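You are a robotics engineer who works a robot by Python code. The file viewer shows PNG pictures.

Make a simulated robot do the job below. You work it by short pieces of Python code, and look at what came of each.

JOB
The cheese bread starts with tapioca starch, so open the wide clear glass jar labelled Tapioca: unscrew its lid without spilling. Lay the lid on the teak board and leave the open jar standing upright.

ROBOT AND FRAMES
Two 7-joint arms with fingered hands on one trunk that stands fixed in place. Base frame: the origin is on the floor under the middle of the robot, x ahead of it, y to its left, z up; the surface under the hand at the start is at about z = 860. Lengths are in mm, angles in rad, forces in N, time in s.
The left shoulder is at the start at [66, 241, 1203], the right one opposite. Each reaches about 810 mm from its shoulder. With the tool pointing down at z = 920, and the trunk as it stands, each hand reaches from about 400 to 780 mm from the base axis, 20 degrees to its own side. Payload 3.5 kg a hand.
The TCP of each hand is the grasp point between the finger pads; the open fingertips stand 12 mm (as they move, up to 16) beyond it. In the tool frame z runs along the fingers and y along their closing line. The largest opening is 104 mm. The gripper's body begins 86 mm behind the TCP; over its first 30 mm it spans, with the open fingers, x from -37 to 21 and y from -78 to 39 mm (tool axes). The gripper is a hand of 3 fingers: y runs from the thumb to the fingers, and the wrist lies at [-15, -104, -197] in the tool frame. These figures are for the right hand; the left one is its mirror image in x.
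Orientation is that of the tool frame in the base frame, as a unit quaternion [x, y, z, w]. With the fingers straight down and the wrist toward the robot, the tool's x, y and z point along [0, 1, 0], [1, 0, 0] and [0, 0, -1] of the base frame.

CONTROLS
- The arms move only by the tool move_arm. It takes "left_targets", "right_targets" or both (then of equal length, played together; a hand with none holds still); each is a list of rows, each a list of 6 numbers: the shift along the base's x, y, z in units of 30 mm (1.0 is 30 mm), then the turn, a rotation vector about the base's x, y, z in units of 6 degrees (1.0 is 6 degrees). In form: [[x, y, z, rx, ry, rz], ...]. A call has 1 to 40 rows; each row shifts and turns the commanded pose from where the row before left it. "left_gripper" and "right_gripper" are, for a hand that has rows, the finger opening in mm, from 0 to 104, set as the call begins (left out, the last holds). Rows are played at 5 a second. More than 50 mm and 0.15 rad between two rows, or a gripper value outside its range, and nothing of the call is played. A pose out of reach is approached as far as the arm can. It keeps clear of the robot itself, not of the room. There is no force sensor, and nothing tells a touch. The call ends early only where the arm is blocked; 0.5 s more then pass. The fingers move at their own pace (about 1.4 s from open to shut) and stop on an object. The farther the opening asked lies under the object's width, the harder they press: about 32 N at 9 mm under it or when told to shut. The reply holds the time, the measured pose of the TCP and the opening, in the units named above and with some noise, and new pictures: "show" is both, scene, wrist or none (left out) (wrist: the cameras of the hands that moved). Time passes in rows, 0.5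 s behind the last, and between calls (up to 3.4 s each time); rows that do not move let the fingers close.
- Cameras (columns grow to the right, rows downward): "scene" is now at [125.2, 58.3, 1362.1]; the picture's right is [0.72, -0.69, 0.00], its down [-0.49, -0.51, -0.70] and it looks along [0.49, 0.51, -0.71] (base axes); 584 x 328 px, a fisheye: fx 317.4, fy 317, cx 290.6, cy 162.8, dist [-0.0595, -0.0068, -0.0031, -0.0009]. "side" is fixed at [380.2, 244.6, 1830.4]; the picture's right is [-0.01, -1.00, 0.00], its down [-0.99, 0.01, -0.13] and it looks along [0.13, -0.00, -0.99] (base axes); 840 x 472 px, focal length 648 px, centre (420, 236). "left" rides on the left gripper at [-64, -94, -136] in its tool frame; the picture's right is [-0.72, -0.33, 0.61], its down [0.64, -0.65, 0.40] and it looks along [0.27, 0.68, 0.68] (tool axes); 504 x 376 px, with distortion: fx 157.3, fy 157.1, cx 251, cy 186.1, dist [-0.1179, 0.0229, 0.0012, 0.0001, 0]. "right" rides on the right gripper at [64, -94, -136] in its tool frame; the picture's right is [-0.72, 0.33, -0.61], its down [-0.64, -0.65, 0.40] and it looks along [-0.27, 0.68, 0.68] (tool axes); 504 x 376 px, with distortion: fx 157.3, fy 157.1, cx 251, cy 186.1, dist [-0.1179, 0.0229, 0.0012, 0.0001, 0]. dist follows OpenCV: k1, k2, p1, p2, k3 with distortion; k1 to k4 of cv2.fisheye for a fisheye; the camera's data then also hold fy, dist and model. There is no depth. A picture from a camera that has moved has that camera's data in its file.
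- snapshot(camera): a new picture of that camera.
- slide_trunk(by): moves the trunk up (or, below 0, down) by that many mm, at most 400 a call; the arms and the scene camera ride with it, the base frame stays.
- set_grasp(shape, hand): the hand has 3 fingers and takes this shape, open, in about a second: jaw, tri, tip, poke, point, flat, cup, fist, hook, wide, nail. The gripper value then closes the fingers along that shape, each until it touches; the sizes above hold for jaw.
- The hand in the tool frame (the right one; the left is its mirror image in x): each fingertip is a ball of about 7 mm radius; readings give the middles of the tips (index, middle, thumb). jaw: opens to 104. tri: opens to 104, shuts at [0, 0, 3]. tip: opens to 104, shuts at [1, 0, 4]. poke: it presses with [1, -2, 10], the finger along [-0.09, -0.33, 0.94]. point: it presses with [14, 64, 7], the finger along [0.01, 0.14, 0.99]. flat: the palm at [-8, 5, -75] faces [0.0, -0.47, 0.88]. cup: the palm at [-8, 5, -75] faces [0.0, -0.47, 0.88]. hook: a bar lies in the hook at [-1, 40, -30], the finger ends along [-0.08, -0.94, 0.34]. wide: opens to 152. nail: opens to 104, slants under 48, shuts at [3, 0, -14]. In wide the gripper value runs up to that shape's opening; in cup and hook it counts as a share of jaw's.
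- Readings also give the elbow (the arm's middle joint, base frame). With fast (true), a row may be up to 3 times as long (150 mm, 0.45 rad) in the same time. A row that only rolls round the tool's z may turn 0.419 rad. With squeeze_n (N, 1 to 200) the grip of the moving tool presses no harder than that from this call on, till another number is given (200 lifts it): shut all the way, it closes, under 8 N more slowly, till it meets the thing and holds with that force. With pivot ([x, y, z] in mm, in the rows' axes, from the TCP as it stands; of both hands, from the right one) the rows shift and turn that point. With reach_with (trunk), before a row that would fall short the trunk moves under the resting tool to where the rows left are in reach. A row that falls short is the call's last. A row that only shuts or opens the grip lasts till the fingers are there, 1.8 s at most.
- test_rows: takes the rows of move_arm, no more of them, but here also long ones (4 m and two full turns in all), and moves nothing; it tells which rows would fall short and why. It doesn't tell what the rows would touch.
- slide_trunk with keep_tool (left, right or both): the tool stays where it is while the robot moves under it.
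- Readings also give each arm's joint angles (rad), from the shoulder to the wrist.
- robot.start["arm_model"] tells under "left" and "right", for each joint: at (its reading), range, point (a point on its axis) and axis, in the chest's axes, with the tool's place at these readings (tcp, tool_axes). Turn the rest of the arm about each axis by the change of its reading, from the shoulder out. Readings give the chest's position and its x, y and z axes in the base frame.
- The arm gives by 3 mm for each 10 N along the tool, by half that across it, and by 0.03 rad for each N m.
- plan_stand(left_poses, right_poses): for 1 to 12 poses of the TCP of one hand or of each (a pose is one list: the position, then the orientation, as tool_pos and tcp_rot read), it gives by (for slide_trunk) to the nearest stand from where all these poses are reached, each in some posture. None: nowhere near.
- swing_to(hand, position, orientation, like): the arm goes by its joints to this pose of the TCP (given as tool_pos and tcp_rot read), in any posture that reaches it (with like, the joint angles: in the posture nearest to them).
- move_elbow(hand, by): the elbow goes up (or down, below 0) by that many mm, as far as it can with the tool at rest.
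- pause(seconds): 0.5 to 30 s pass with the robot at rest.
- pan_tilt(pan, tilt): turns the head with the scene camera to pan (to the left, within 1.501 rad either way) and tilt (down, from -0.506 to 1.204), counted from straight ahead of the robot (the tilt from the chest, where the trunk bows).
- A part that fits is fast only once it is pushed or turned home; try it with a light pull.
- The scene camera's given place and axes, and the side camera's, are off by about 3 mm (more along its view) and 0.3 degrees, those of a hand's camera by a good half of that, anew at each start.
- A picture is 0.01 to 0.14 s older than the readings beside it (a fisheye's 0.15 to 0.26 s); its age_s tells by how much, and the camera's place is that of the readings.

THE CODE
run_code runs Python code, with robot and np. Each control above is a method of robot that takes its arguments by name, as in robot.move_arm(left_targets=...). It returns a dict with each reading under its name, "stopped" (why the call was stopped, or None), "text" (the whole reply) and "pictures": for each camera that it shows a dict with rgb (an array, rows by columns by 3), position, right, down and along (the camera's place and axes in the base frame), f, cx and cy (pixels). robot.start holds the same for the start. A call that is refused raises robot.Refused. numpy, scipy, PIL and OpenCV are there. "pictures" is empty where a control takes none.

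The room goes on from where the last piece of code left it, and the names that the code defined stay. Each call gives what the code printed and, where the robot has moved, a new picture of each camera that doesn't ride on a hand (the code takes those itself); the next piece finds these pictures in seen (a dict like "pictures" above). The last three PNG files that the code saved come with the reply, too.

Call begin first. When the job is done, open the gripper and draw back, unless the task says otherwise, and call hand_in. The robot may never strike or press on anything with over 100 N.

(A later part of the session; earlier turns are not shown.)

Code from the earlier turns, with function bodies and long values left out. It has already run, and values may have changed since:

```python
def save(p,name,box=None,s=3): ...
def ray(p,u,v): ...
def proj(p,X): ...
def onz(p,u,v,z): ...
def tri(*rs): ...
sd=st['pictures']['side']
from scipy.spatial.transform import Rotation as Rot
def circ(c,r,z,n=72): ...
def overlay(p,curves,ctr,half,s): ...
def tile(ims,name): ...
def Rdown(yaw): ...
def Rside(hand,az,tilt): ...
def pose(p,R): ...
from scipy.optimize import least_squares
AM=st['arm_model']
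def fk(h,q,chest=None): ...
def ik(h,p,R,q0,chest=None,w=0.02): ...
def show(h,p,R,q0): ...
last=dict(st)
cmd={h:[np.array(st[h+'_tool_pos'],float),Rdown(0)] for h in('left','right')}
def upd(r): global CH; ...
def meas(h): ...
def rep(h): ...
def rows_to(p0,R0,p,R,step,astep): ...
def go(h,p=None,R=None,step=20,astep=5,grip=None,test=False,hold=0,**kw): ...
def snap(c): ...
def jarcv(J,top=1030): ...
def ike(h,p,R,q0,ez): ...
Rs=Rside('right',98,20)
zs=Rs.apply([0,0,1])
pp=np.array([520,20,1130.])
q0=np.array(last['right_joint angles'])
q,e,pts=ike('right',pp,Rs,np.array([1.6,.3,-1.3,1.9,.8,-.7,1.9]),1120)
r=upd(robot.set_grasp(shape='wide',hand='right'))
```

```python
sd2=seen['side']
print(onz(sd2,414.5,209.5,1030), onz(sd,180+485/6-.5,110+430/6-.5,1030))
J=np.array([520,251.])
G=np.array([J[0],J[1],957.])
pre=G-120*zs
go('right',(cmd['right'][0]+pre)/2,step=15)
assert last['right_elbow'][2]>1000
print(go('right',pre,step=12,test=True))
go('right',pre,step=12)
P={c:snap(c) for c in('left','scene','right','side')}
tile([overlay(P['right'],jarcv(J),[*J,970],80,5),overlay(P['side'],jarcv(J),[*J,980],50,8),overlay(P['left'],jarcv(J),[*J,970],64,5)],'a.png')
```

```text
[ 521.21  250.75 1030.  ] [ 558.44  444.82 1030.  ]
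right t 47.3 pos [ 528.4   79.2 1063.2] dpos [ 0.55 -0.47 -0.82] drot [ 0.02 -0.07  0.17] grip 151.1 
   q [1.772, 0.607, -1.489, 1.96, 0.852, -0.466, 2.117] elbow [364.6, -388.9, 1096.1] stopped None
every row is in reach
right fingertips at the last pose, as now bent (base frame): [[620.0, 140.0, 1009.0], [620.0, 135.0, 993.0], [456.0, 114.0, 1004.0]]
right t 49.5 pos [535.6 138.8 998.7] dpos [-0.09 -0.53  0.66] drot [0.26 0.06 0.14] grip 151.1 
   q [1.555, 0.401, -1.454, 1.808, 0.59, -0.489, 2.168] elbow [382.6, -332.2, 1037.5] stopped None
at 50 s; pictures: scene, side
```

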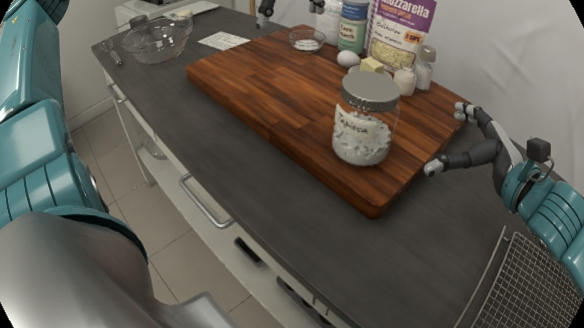

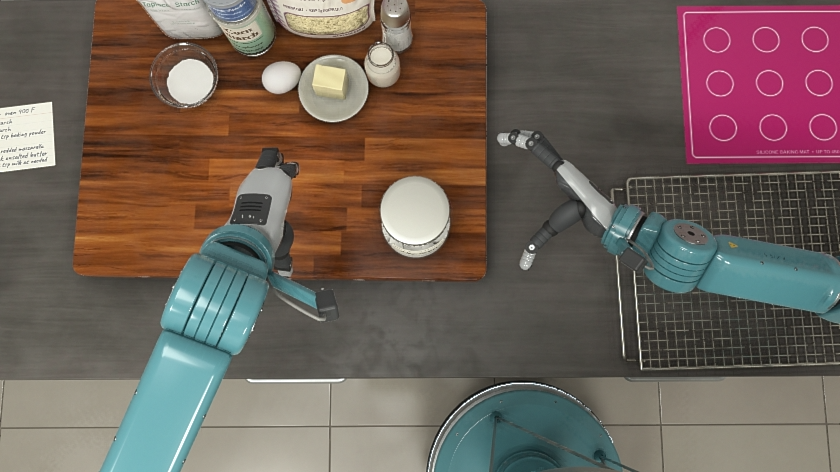

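View /workdir/runs/start0/a.png

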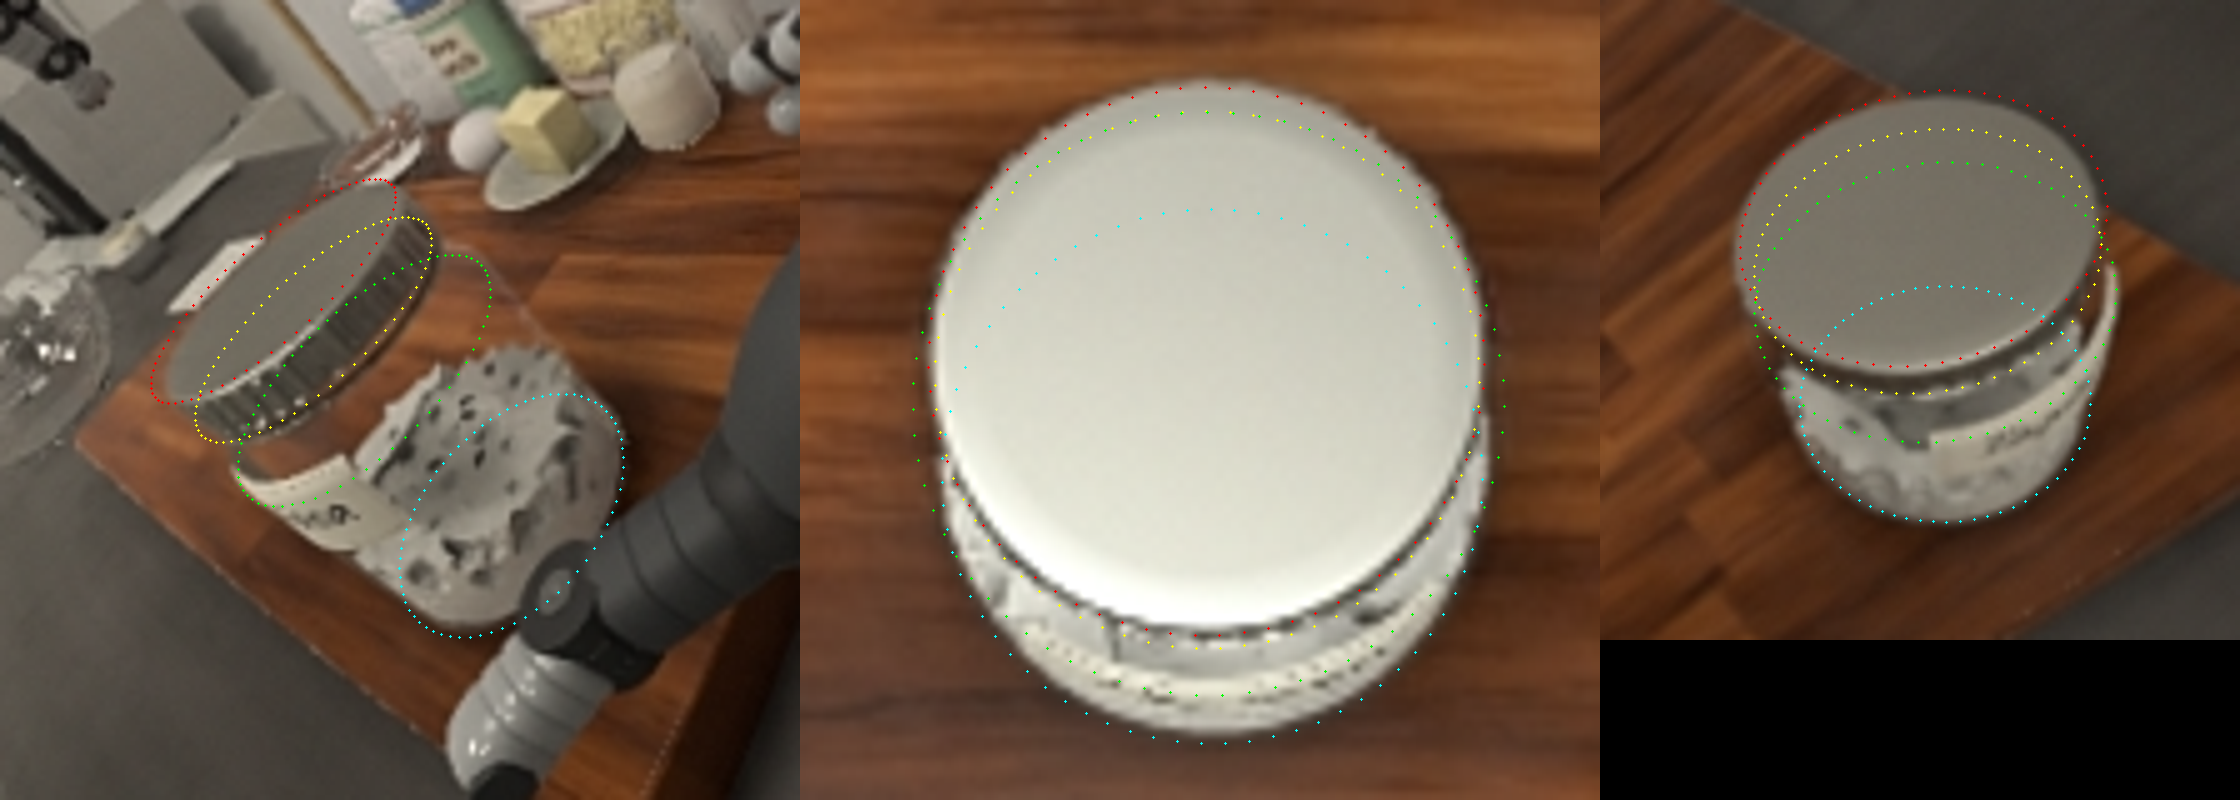

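```python
J=np.array([521.3,251.5])
G=np.array([J[0],J[1],957.])+7*zs
print(go('right',G,step=10,test=True))
go('right',G-40*zs,step=10)
r=go('right',G,step=6,grip=135);print(r['right_fingertips'])
P={c:snap(c) for c in('left','scene','right','side')}
tile([overlay(P['right'],jarcv(J),[*J,970],110,3),overlay(P['side'],[],[*J,980],80,4),overlay(P['scene'],[],[*J,970],80,4)],'a.png')
```

```text
every row is in reach
right fingertips at the last pose, as now bent (base frame): [[604.0, 258.0, 966.0], [605.0, 253.0, 950.0], [440.0, 232.0, 961.0]]
right t 54.3 pos [525.8 222.  971.5] dpos [0.18 1.21 3.21] drot [0.08 0.09 0.08] grip 151.1 
   q [1.466, 0.138, -1.447, 1.613, 0.424, -0.538, 2.222] elbow [388.9, -252.8, 1007.4] stopped None
right t 56.2 pos [519.3 259.2 954.6] dpos [-1.08  1.19 -0.01] drot [0.13 0.05 0.15] grip 134.5 
   q [1.412, 0.017, -1.435, 1.501, 0.363, -0.541, 2.211] elbow [377.8, -217.7, 995.8] stopped None
[[6.2, 74.3, -7.8], [-10.8, 73.8, -6.1], [0.5, -74.7, -6.6]]
at 57 s; pictures: scene, side, a.png
```

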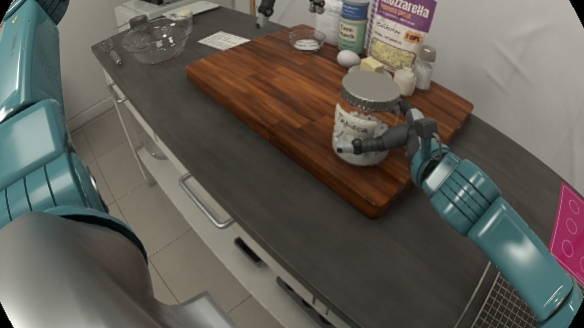

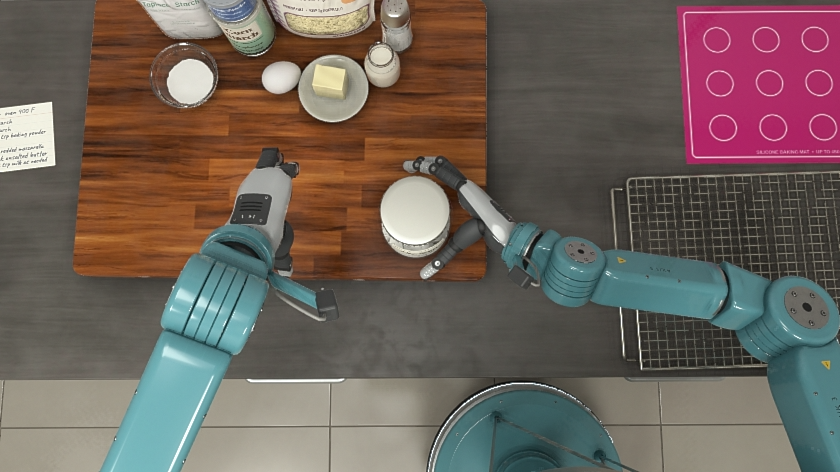

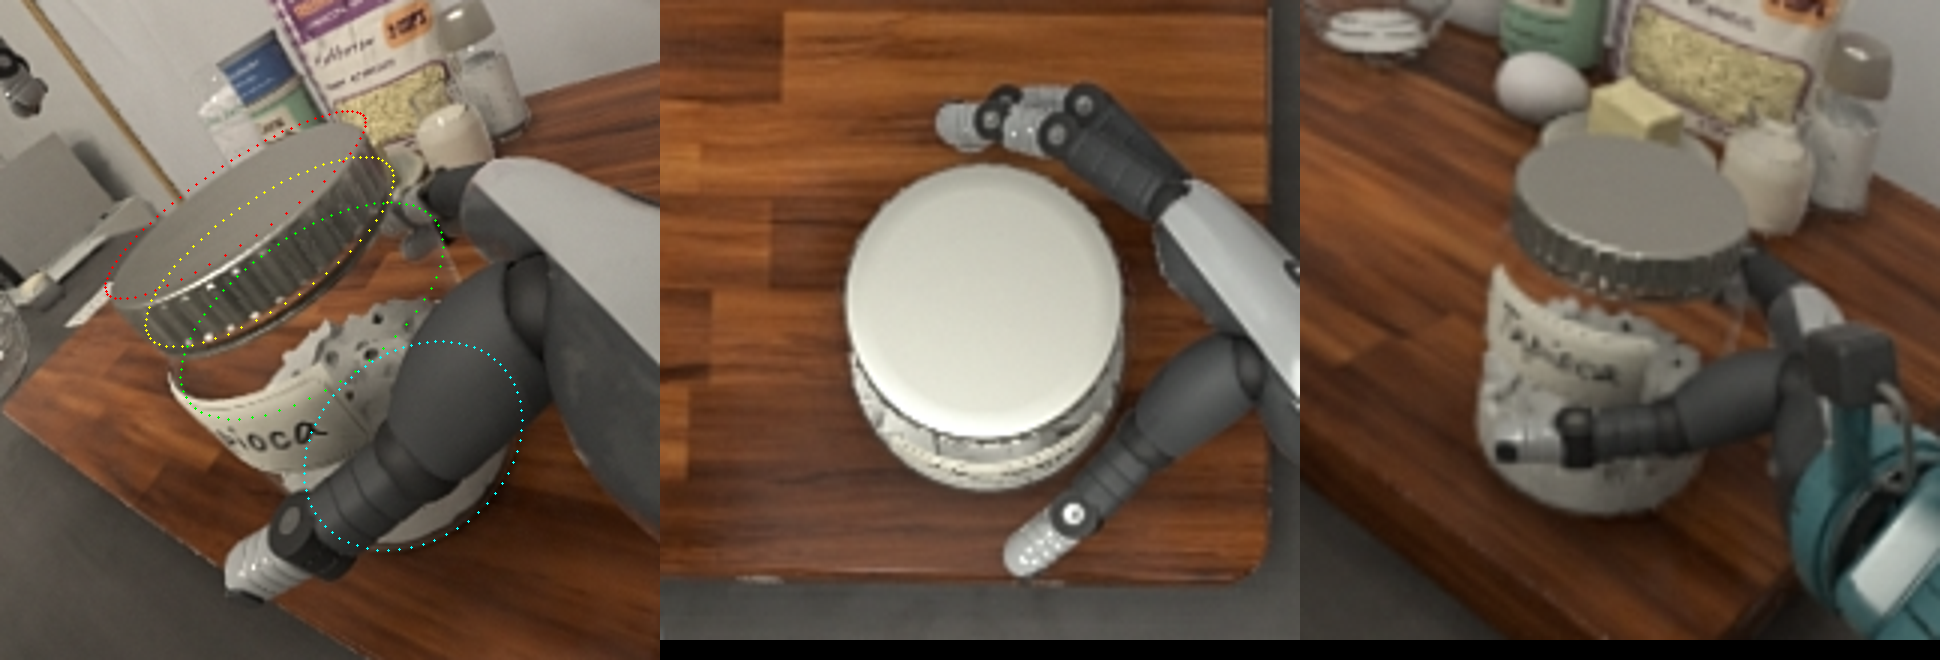

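```python
ims=[]
for g in (116,106):
    r=go('right',grip=g,hold=1);print(r['right_fingertips'])
    ims.append(overlay(snap('side'),[(circ(J,43.5,1029),'red'),(circ(J,47.5,960),'cyan')],[*J,980],70,6))
tile(ims,'a.png')
```

```text
right t 60.4 pos [519.4 259.1 954.6] dpos [-0.98  1.09 -0.01] drot [0.08 0.09 0.08] grip 115.9 
   q [1.412, 0.017, -1.435, 1.501, 0.363, -0.541, 2.211] elbow [379.9, -218.9, 993.2] stopped None
[[6.0, 63.7, -1.1], [-11.5, 65.6, 1.3], [0.0, -65.1, -0.7]]
right t 62.0 pos [521.9 256.7 955.3] dpos [ 1.52 -1.31  0.69] drot [ 0.08  0.05 -0.15] grip 102.7 
   q [1.412, 0.019, -1.433, 1.501, 0.363, -0.541, 2.211] elbow [379.9, -218.9, 993.2] stopped None
[[5.6, 62.6, 2.0], [-11.4, 54.2, 4.0], [-0.9, -59.4, 2.3]]
at 62 s; pictures: scene, side, a.png
```

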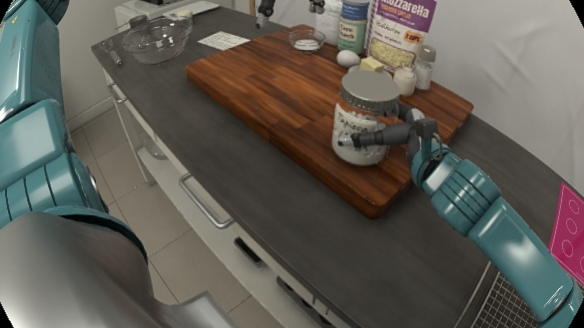

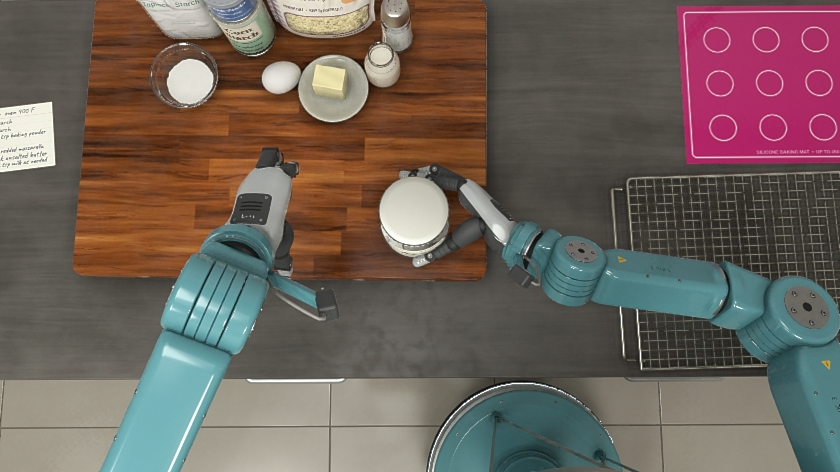

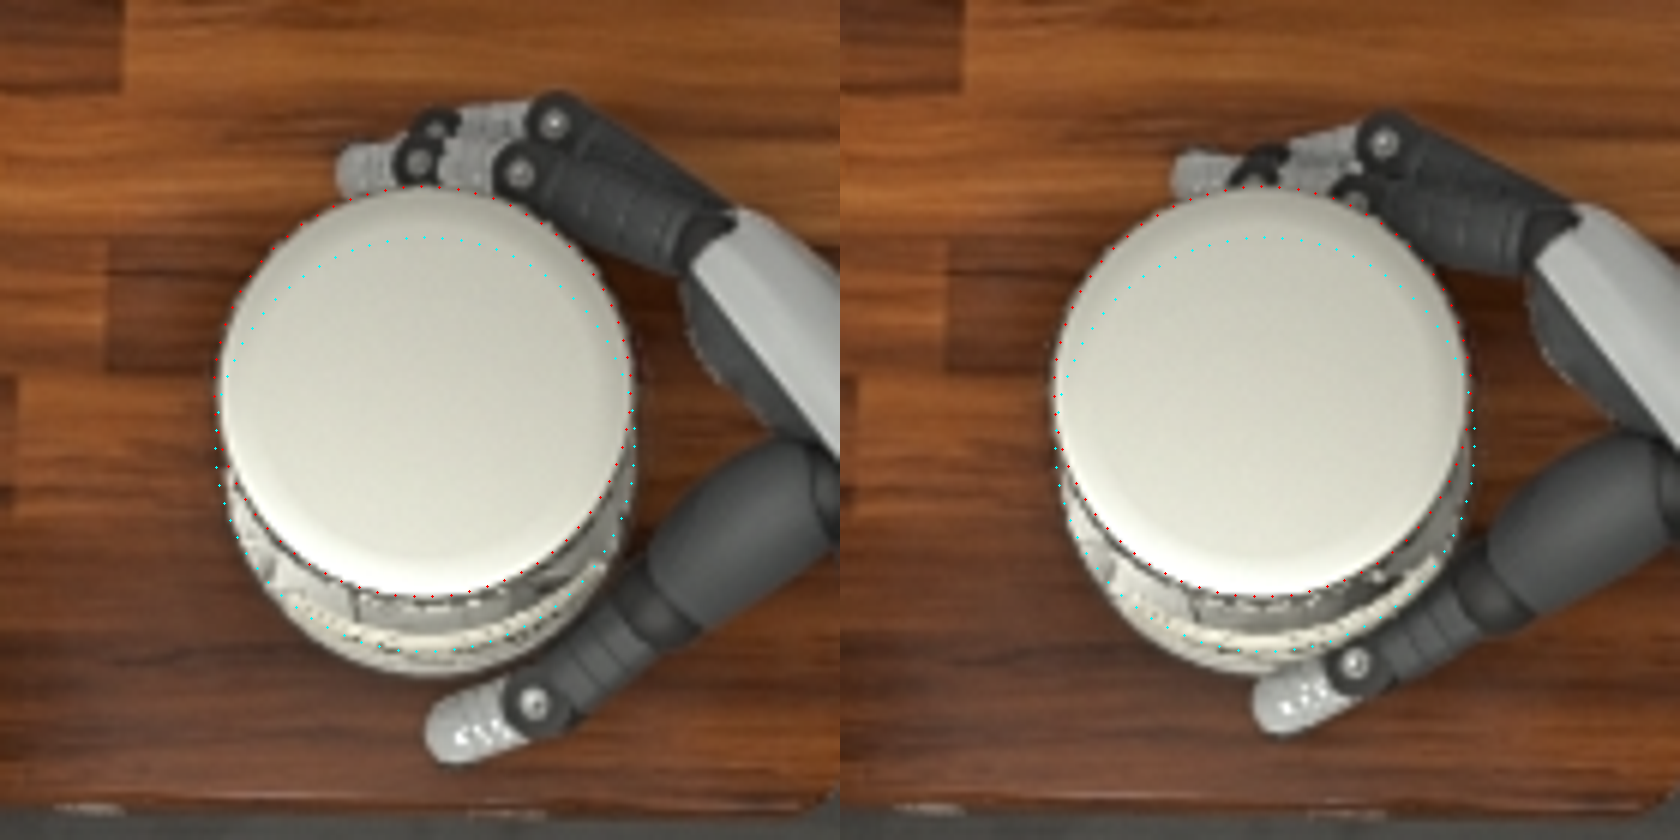

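```python
ims=[]
for g in (95,75):
    r=go('right',grip=g,hold=2);print(r['right_fingertips'])
    ims.append(overlay(snap('side'),[(circ(J,43.5,1029),'red'),(circ(J,47.5,960),'cyan')],[*J,980],70,6))
tile(ims,'a.png')
P={c:snap(c) for c in('left','scene','right')}
tile([overlay(P['right'],jarcv(J,1029),[*J,970],110,3),overlay(P['left'],jarcv(J,1029),[*J,980],64,5),overlay(P['scene'],[],[*J,970],80,4)],'b.png')
```

```text
right t 65.5 pos [519.9 257.5 954.9] dpos [-0.48 -0.51  0.29] drot [0.15 0.03 0.03] grip 96.8 
   q [1.41, 0.019, -1.433, 1.503, 0.363, -0.541, 2.211] elbow [379.9, -218.9, 993.2] stopped None
[[6.0, 57.8, 2.5], [-11.4, 54.2, 4.0], [-0.4, -55.3, 2.9]]
right t 66.5 pos [519.4 257.5 954.8] dpos [-0.98 -0.51  0.19] drot [0.25 0.19 0.24] grip 93.4 
   q [1.41, 0.019, -1.435, 1.503, 0.363, -0.539, 2.211] elbow [379.9, -218.9, 993.2] stopped None
[[5.8, 55.5, 4.0], [-11.4, 54.2, 4.0], [0.6, -54.8, 2.6]]
at 67 s; pictures: scene, side, a.png, b.png
```

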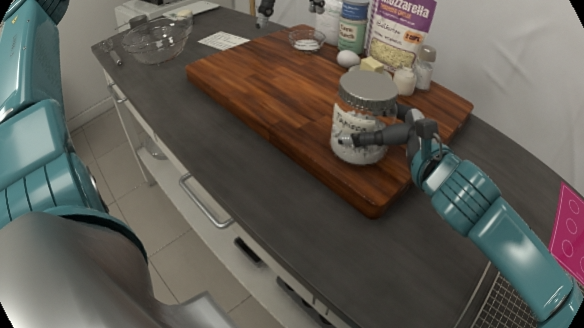

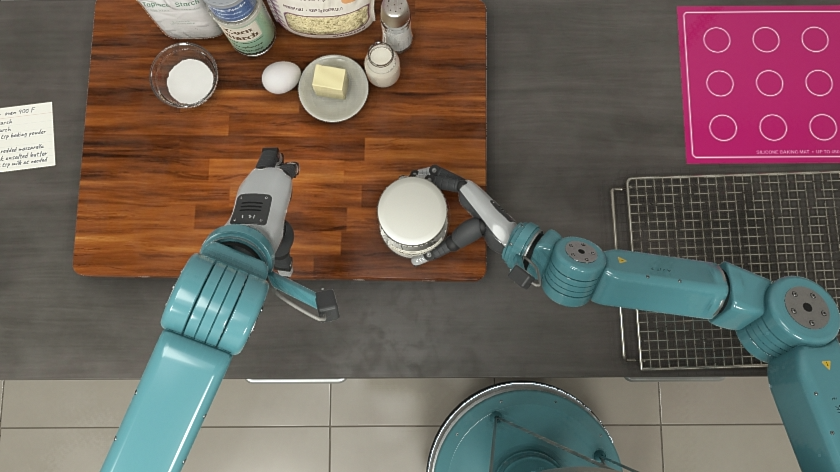

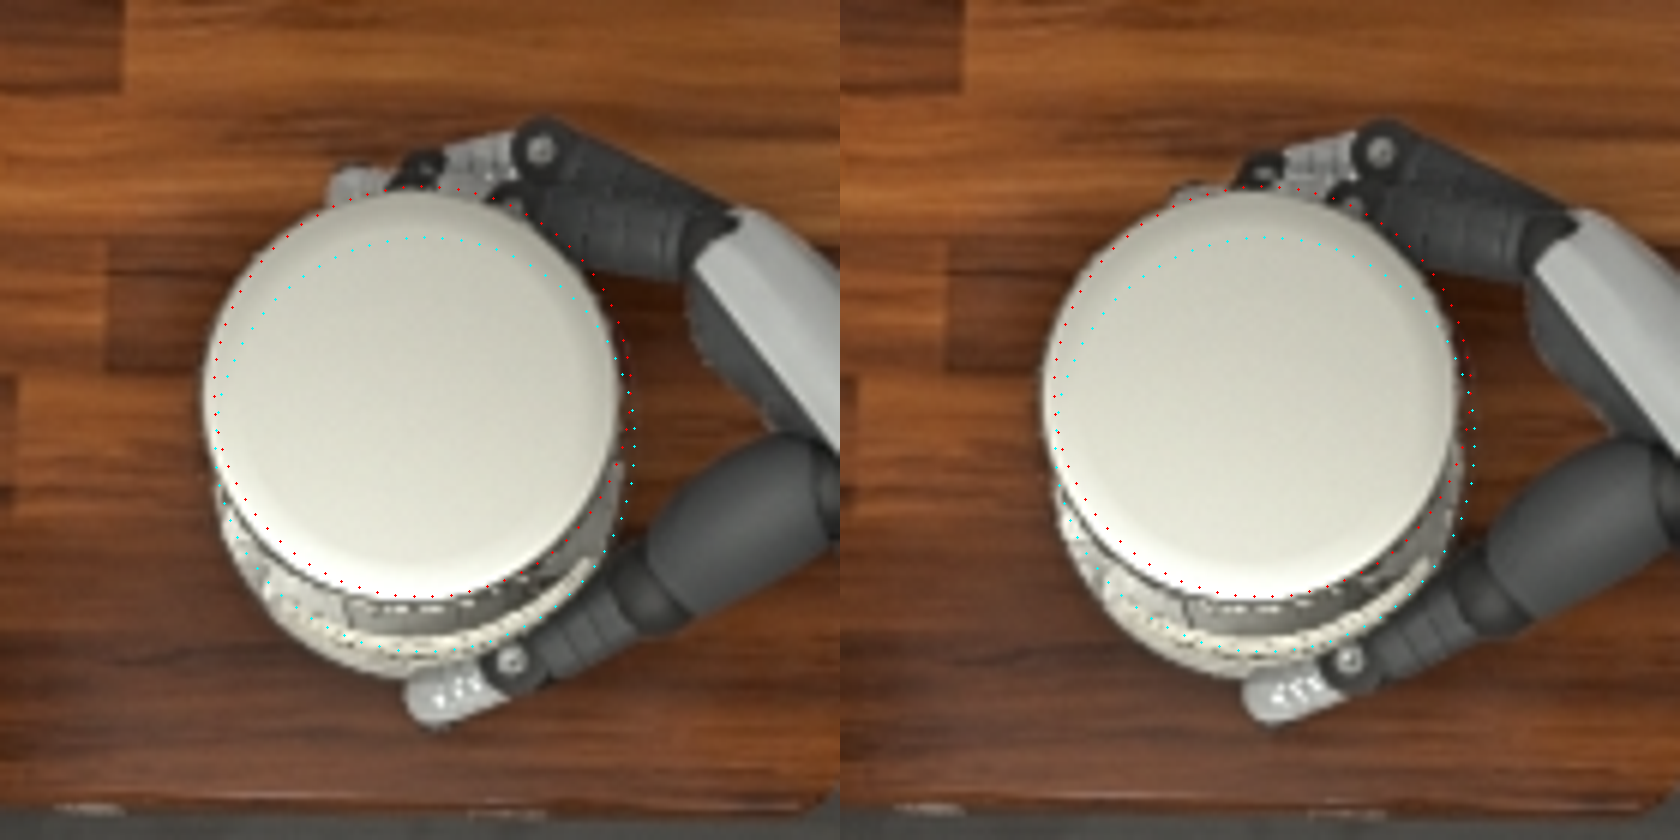

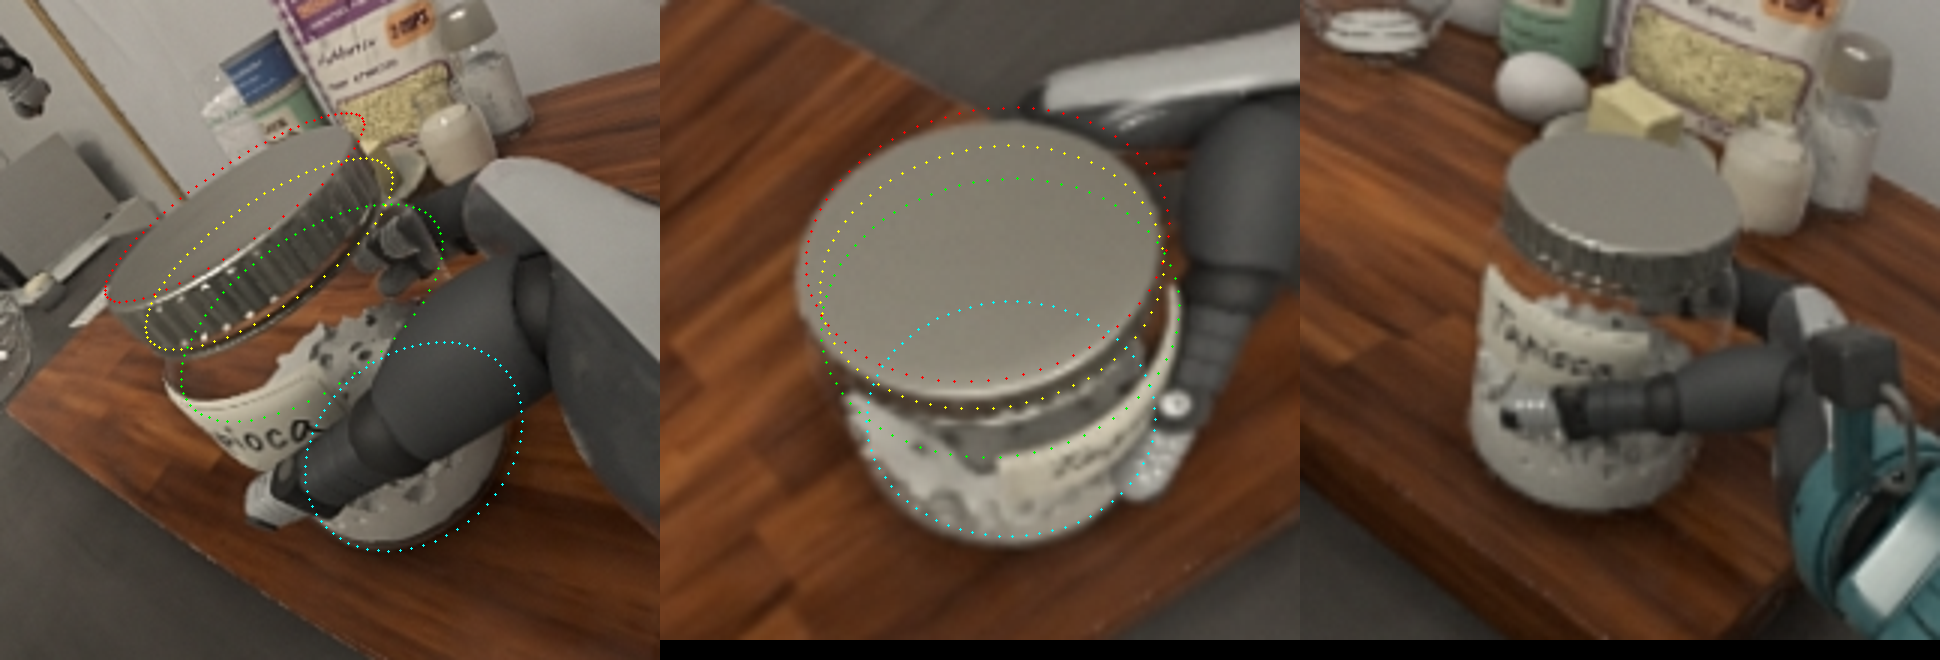

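```python
J=np.array([520.7,255.0])
def lidpose(yaw,z,off=(1.8,0.)):
    R=Rdown(yaw);return np.array([J[0],J[1],z])-R.apply([off[0],off[1],0]),R
go('left',[505,360,1110],Rdown(-25),step=15,astep=6)
print(go('left',*lidpose(-75,1075),step=12,test=True))
r=go('left',*lidpose(-75,1075),step=12);print([l for l in r['text'].split('\n') if 'allow' in l])
P={c:snap(c) for c in('left','scene','right')}
tile([overlay(P['right'],jarcv(J,1029),[*J,1030],110,3),overlay(P['left'],jarcv(J,1029),[*J,1000],64,5),overlay(P['scene'],[],[*J,1010],80,4)],'b.png')
```

```text
left t 70.8 pos [ 506.3  360.5 1109.2] dpos [ 1.3  0.5 -0.8] drot [ 0.06 -0.1  -0.16] grip 96.4 
   q [-0.058, 2.019, 0.623, 1.738, 2.068, -1.133, -0.021] elbow [164.2, 503.4, 1237.3] stopped None
every row is in reach
left fingertips at the last pose, as now bent (base frame): [[530.0, 197.0, 1071.0], [547.0, 200.0, 1070.0], [506.0, 313.0, 1073.0]]
left t 73.5 pos [ 520.1  253.4 1073.4] dpos [ 1.14 -1.13 -1.6 ] drot [-0.24  0.08 -0.18] grip 96.4 
   q [-0.534, 2.231, 0.935, 1.532, 2.529, -1.216, -0.901] elbow [251.9, 467.3, 1235.9] stopped None
["left joints allow a turn about the tool's z of: [1.047, -2.618]"]
at 74 s; pictures: scene, side, b.png
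```

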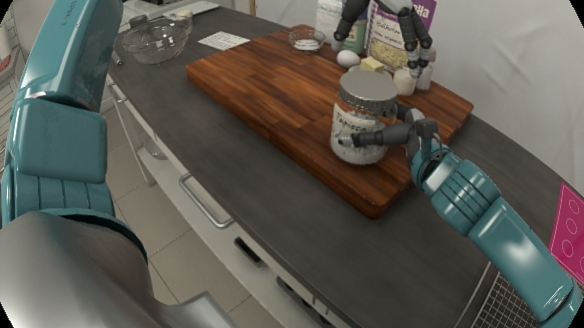

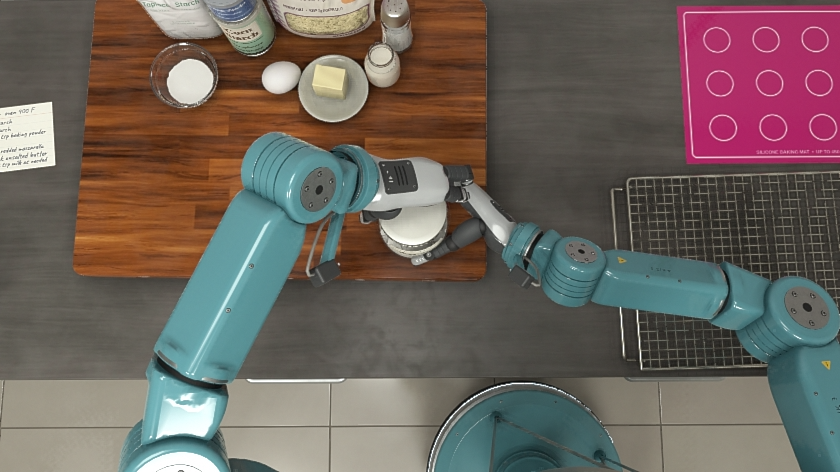

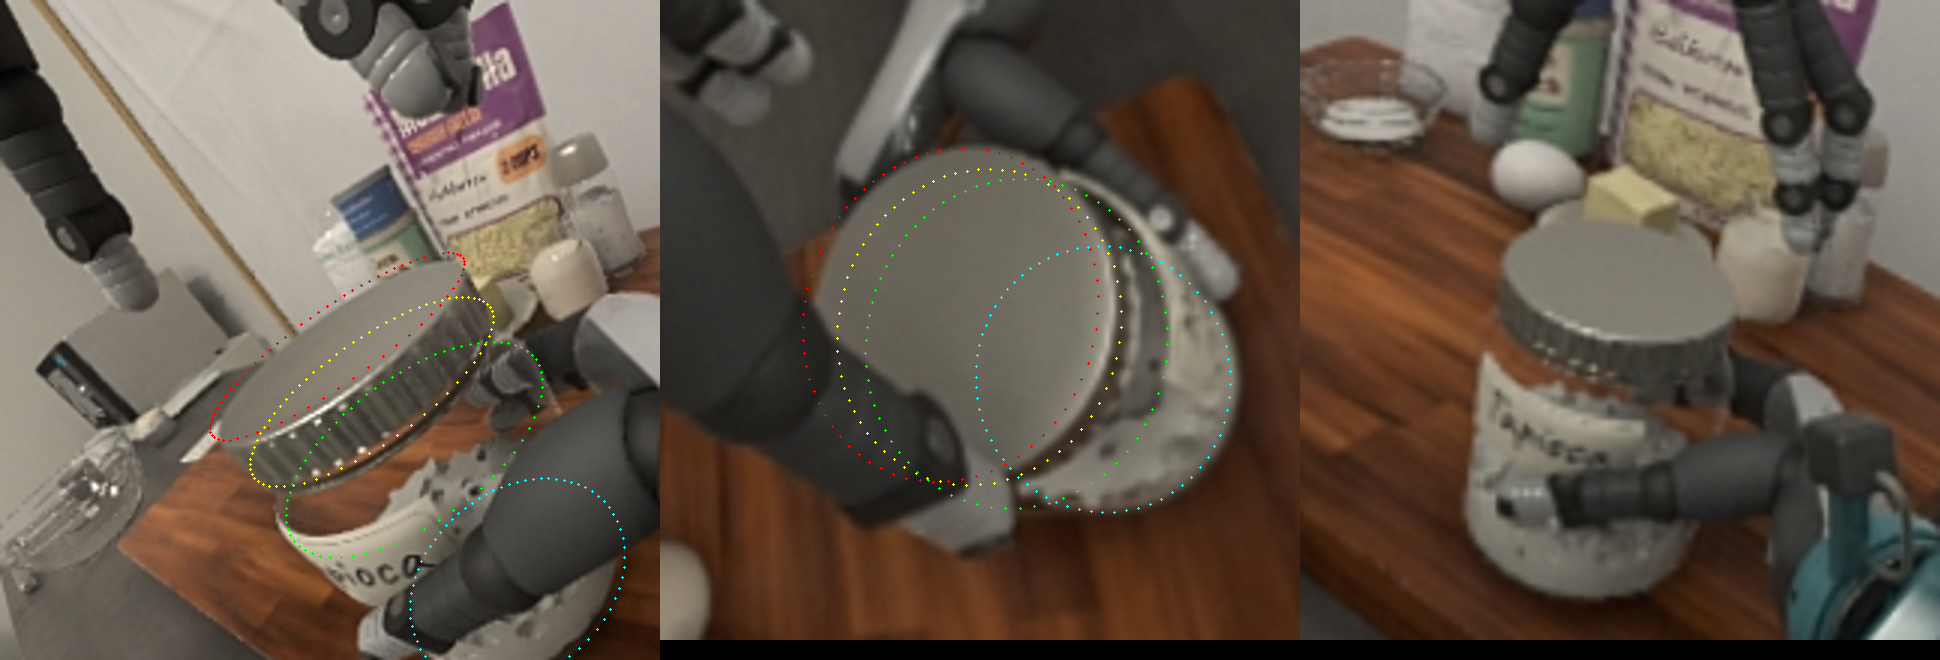

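```python
J=np.array([519.8,255.0])
go('left',*lidpose(-75,1040),step=10)
go('left',*lidpose(-75,1023),step=5,hold=1)
def views(name,top=1028):
    global P
    P={c:snap(c) for c in('left','scene','right')}
    tile([overlay(P['right'],jarcv(J,top)[:2],[*J,1000],110,3),overlay(P['left'],jarcv(J,top)[:2],[*J,1000],80,4),overlay(P['scene'],[],[*J,990],80,4)],name)
views('a.png')
```

```text
left t 77.1 pos [ 519.1  253.2 1038.5] dpos [ 1.04 -1.33 -1.5 ] drot [-0.24  0.08 -0.05] grip 96.4 
   q [-0.578, 2.197, 0.911, 1.599, 2.494, -1.134, -0.915] elbow [249.1, 473.2, 1223.3] stopped None
left t 78.4 pos [ 519.4  252.6 1021.9] dpos [ 1.34 -1.93 -1.1 ] drot [-0.26  0.2  -0.05] grip 96.4 
   q [-0.602, 2.185, 0.901, 1.621, 2.478, -1.098, -0.927] elbow [255.1, 474.2, 1220.7] stopped None
at 79 s; pictures: scene, side, a.png
```

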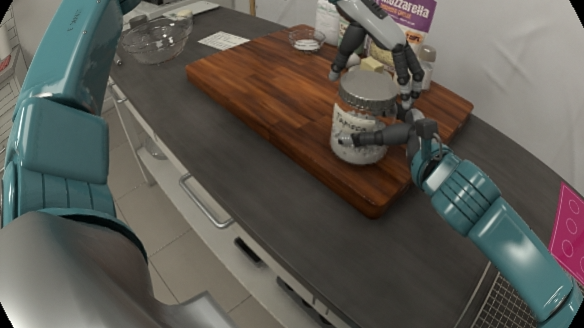

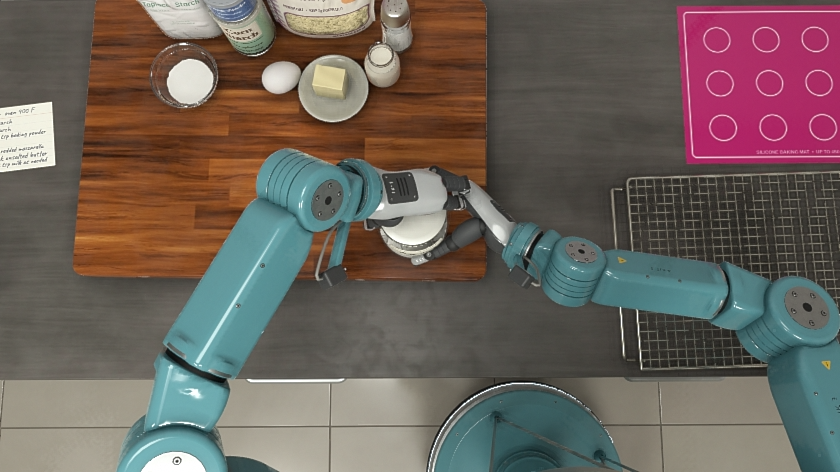

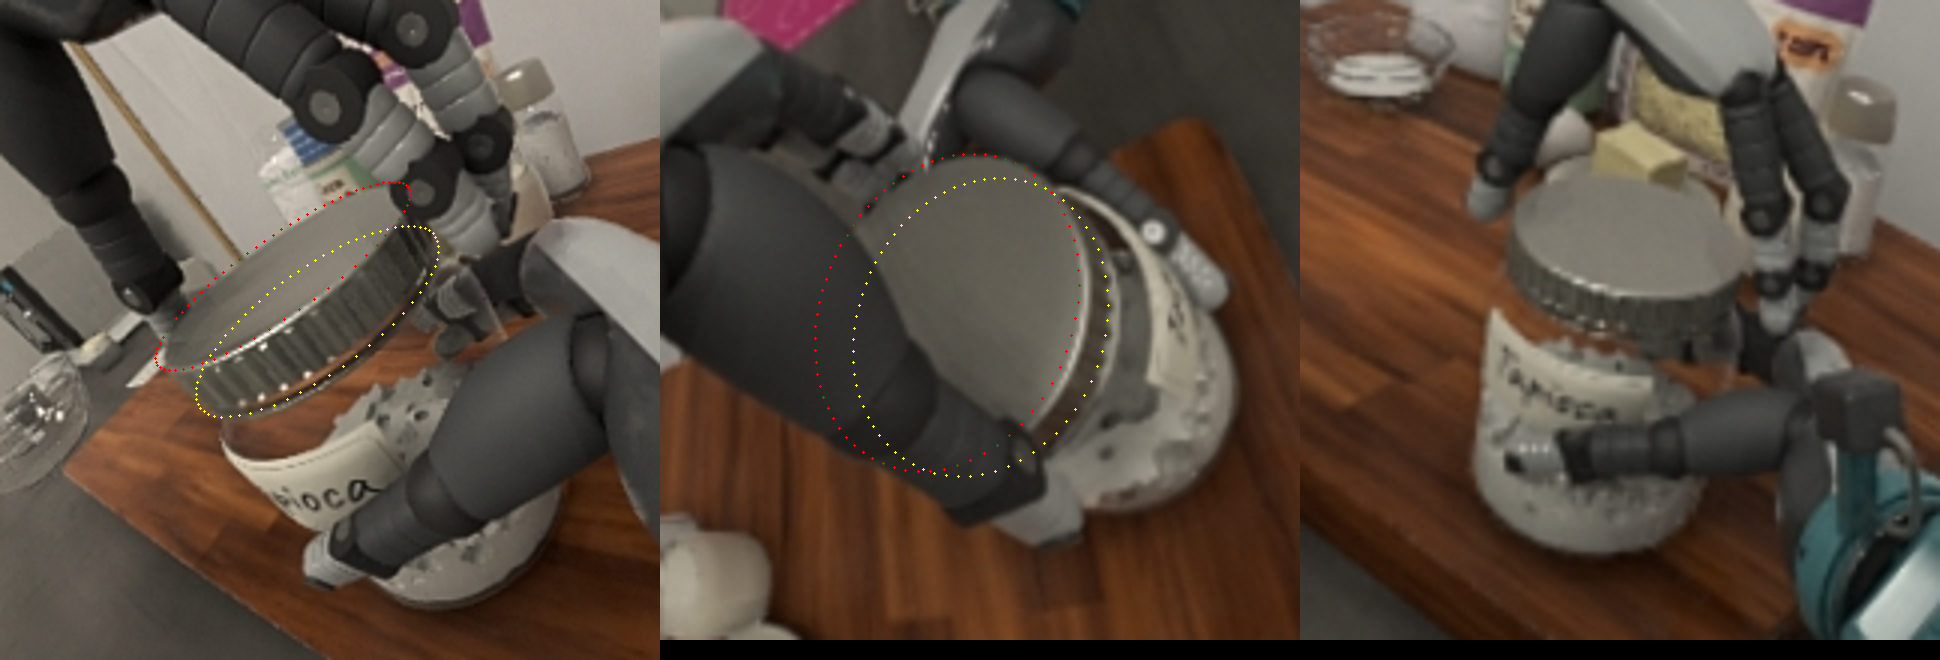

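```python
cmd['left'][0]+=np.array([1.2,-1.4,-1.2])
go('left',*lidpose(-75,1023),hold=1)
r=go('left',grip=60,hold=3);print(r['left_fingertips'])
views('a.png')
def twist(y0,y1,z0,z1,dy=3,grip=None):
    n=int(np.ceil(abs(y1-y0)/dy));rows=[];p0,R0=cmd['left']
    for k in range(1,n+1):
        p,R=lidpose(y0+(y1-y0)*k/n,z0+(z1-z0)*k/n);rows+=rows_to(p0,R0,p,R,50,24);p0,R0=p,R
    t=robot.test_rows(left_targets=rows)['text'];assert t.startswith('every row'),t
    a={} if grip is None else {'left_gripper':grip}
    r=upd(robot.move_arm(left_targets=rows,**a));cmd['left']=[p0,R0];rep('left');rep('right');print(r['left_fingertips'],r['right_fingertips'])
    if r['stopped']: print(r['text']);raise RuntimeError
twist(-75,-51,1023,1023.2,dy=2)
views('b.png')
```

```text
left t 81.3 pos [ 518.7  255.7 1023.8] dpos [0.64 1.17 0.8 ] drot [-0.36  0.07  0.06] grip 96.4 
   q [-0.599, 2.182, 0.901, 1.62, 2.48, -1.105, -0.927] elbow [251.8, 475.7, 1221.7] stopped None
left t 82.9 pos [ 519.1  257.6 1024.2] dpos [1.04 3.07 1.2 ] drot [-0.24  0.08 -0.07] grip 77.1 
   q [-0.599, 2.182, 0.901, 1.618, 2.478, -1.108, -0.929] elbow [251.8, 475.7, 1221.7] stopped None
[[-6.5, 45.8, 4.2], [10.7, 46.9, 3.9], [0.8, -46.9, 3.0]]
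left t 85.8 pos [ 520.   255.2 1024. ] dpos [1.6  1.33 0.8 ] drot [ 0.01 -0.36 -0.46] grip 75.7 
   q [-0.396, 2.147, 0.719, 1.831, 2.251, -0.853, -0.393] elbow [219.1, 482.1, 1232.0] stopped None
right t 85.8 pos [520.6 256.4 956.6] dpos [ 0.22 -1.61  1.99] drot [ 0.33 -0.26  0.61] grip 96.0 
   q [1.414, 0.026, -1.436, 1.506, 0.368, -0.531, 2.206] elbow [383.4, -219.1, 991.6] stopped None
[[-2.8, 46.3, 4.2], [14.4, 44.8, 4.0], [-8.7, -46.7, 3.6]] [[5.5, 56.4, 3.9], [-10.8, 54.3, 6.0], [-2.3, -55.2, 3.1]]
at 86 s; pictures: scene, side, a.png, b.png
```

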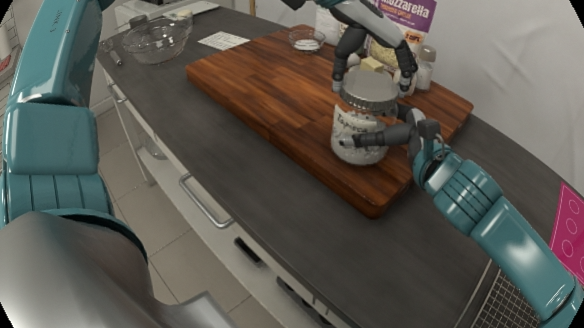

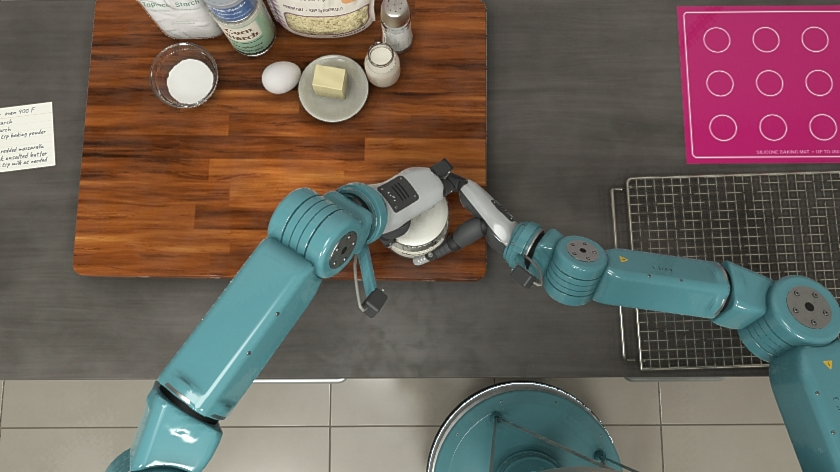

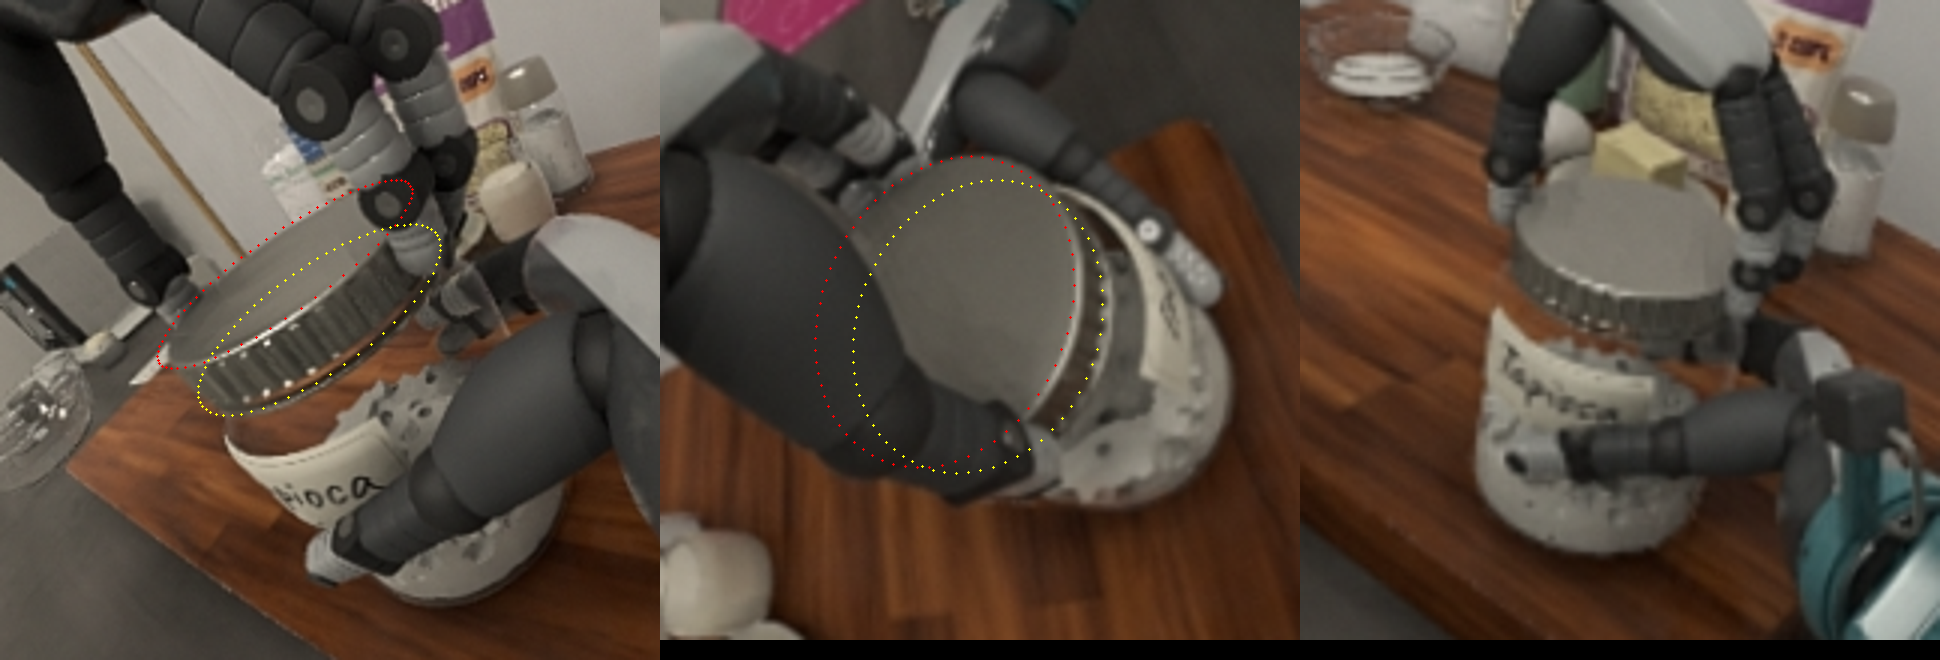

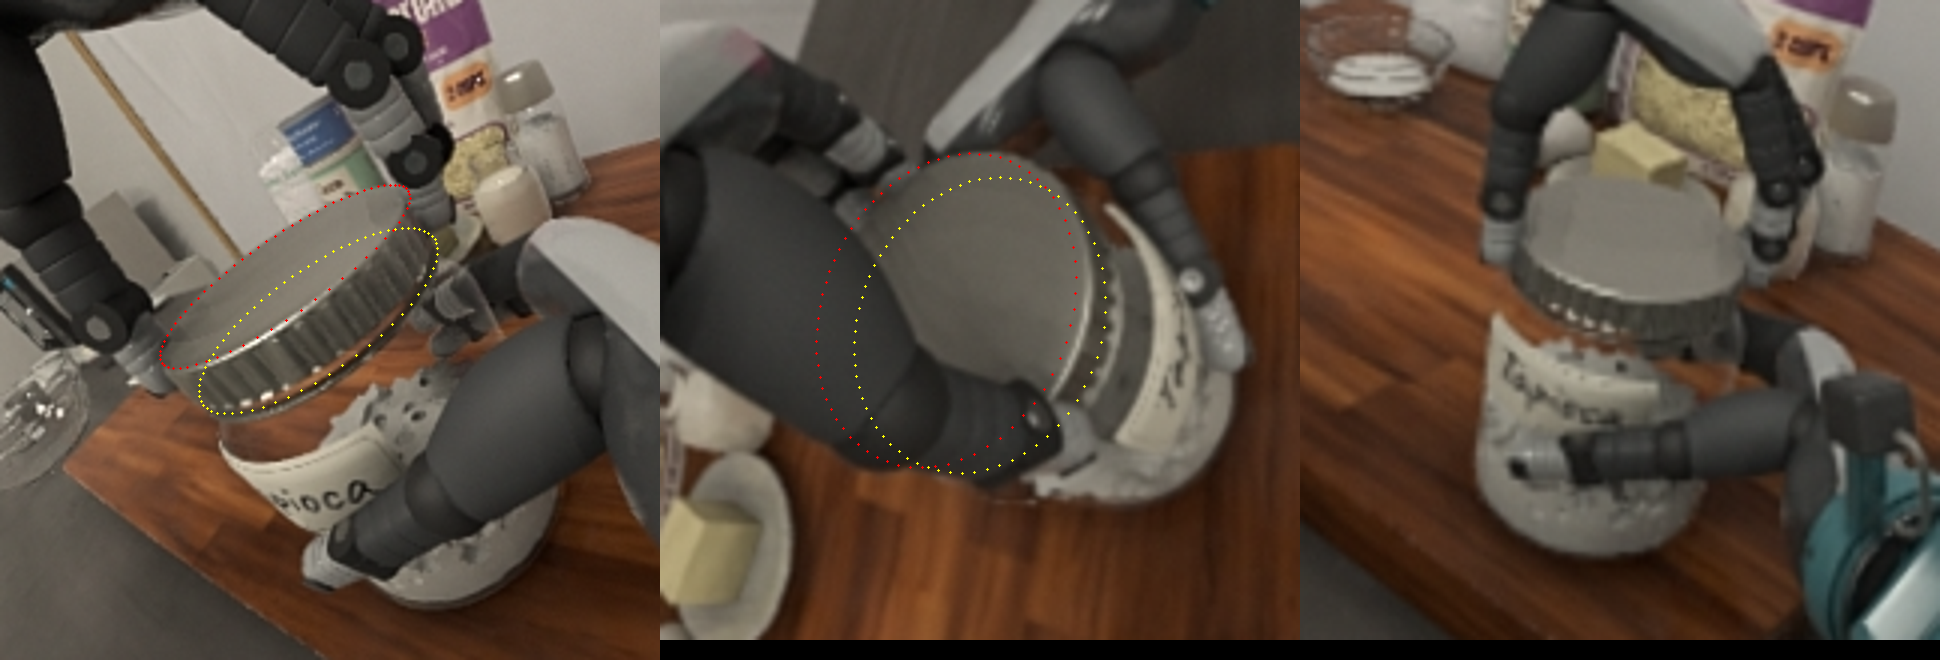

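```python
Pa=P
twist(-51,-33,1023.2,1023.3,dy=2)
Pb=snap('right')
twist(-33,-15,1023.3,1023.5,dy=2)
views('b.png')
tile([overlay(p,[],[*J,1010],50,6) for p in (Pa['right'],Pb,P['right'])],'a.png')
```

```text
left t 88.1 pos [ 519.1  255.  1023.8] dpos [0.28 1.51 0.5 ] drot [-0.25 -0.26 -0.18] grip 76.5 
   q [-0.225, 2.217, 0.534, 1.967, 2.04, -0.703, 0.106] elbow [205.9, 472.7, 1265.5] stopped None
right t 88.1 pos [521.5 257.9 954.4] dpos [ 1.12 -0.11 -0.21] drot [ 0.2  -0.01  0.1 ] grip 96.0 
   q [1.412, 0.019, -1.435, 1.501, 0.363, -0.539, 2.208] elbow [378.9, -217.1, 991.9] stopped None
[[-6.6, 45.5, 4.3], [10.4, 46.9, 4.4], [0.1, -47.4, 2.6]] [[5.5, 56.4, 3.9], [-10.8, 54.3, 6.0], [0.1, -55.0, 2.7]]
left t 90.4 pos [ 521.1  256.1 1024. ] dpos [1.77 2.84 0.5 ] drot [ 0.03 -0.41 -0.11] grip 76.6 
   q [-0.124, 2.346, 0.426, 2.061, 1.798, -0.656, 0.674] elbow [199.3, 449.4, 1299.9] stopped None
right t 90.4 pos [521.4 258.  954.4] dpos [ 1.02 -0.01 -0.21] drot [ 0.08 -0.    0.21] grip 95.4 
   q [1.429, 0.023, -1.45, 1.503, 0.356, -0.534, 2.239] elbow [383.0, -218.2, 997.6] stopped None
[[-6.6, 45.5, 4.3], [10.4, 46.9, 4.4], [-0.1, -47.4, 3.1]] [[6.1, 55.6, 3.4], [-11.3, 54.2, 4.4], [0.1, -55.0, 2.7]]
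at 90 s; pictures: scene, side, b.png, a.png
```

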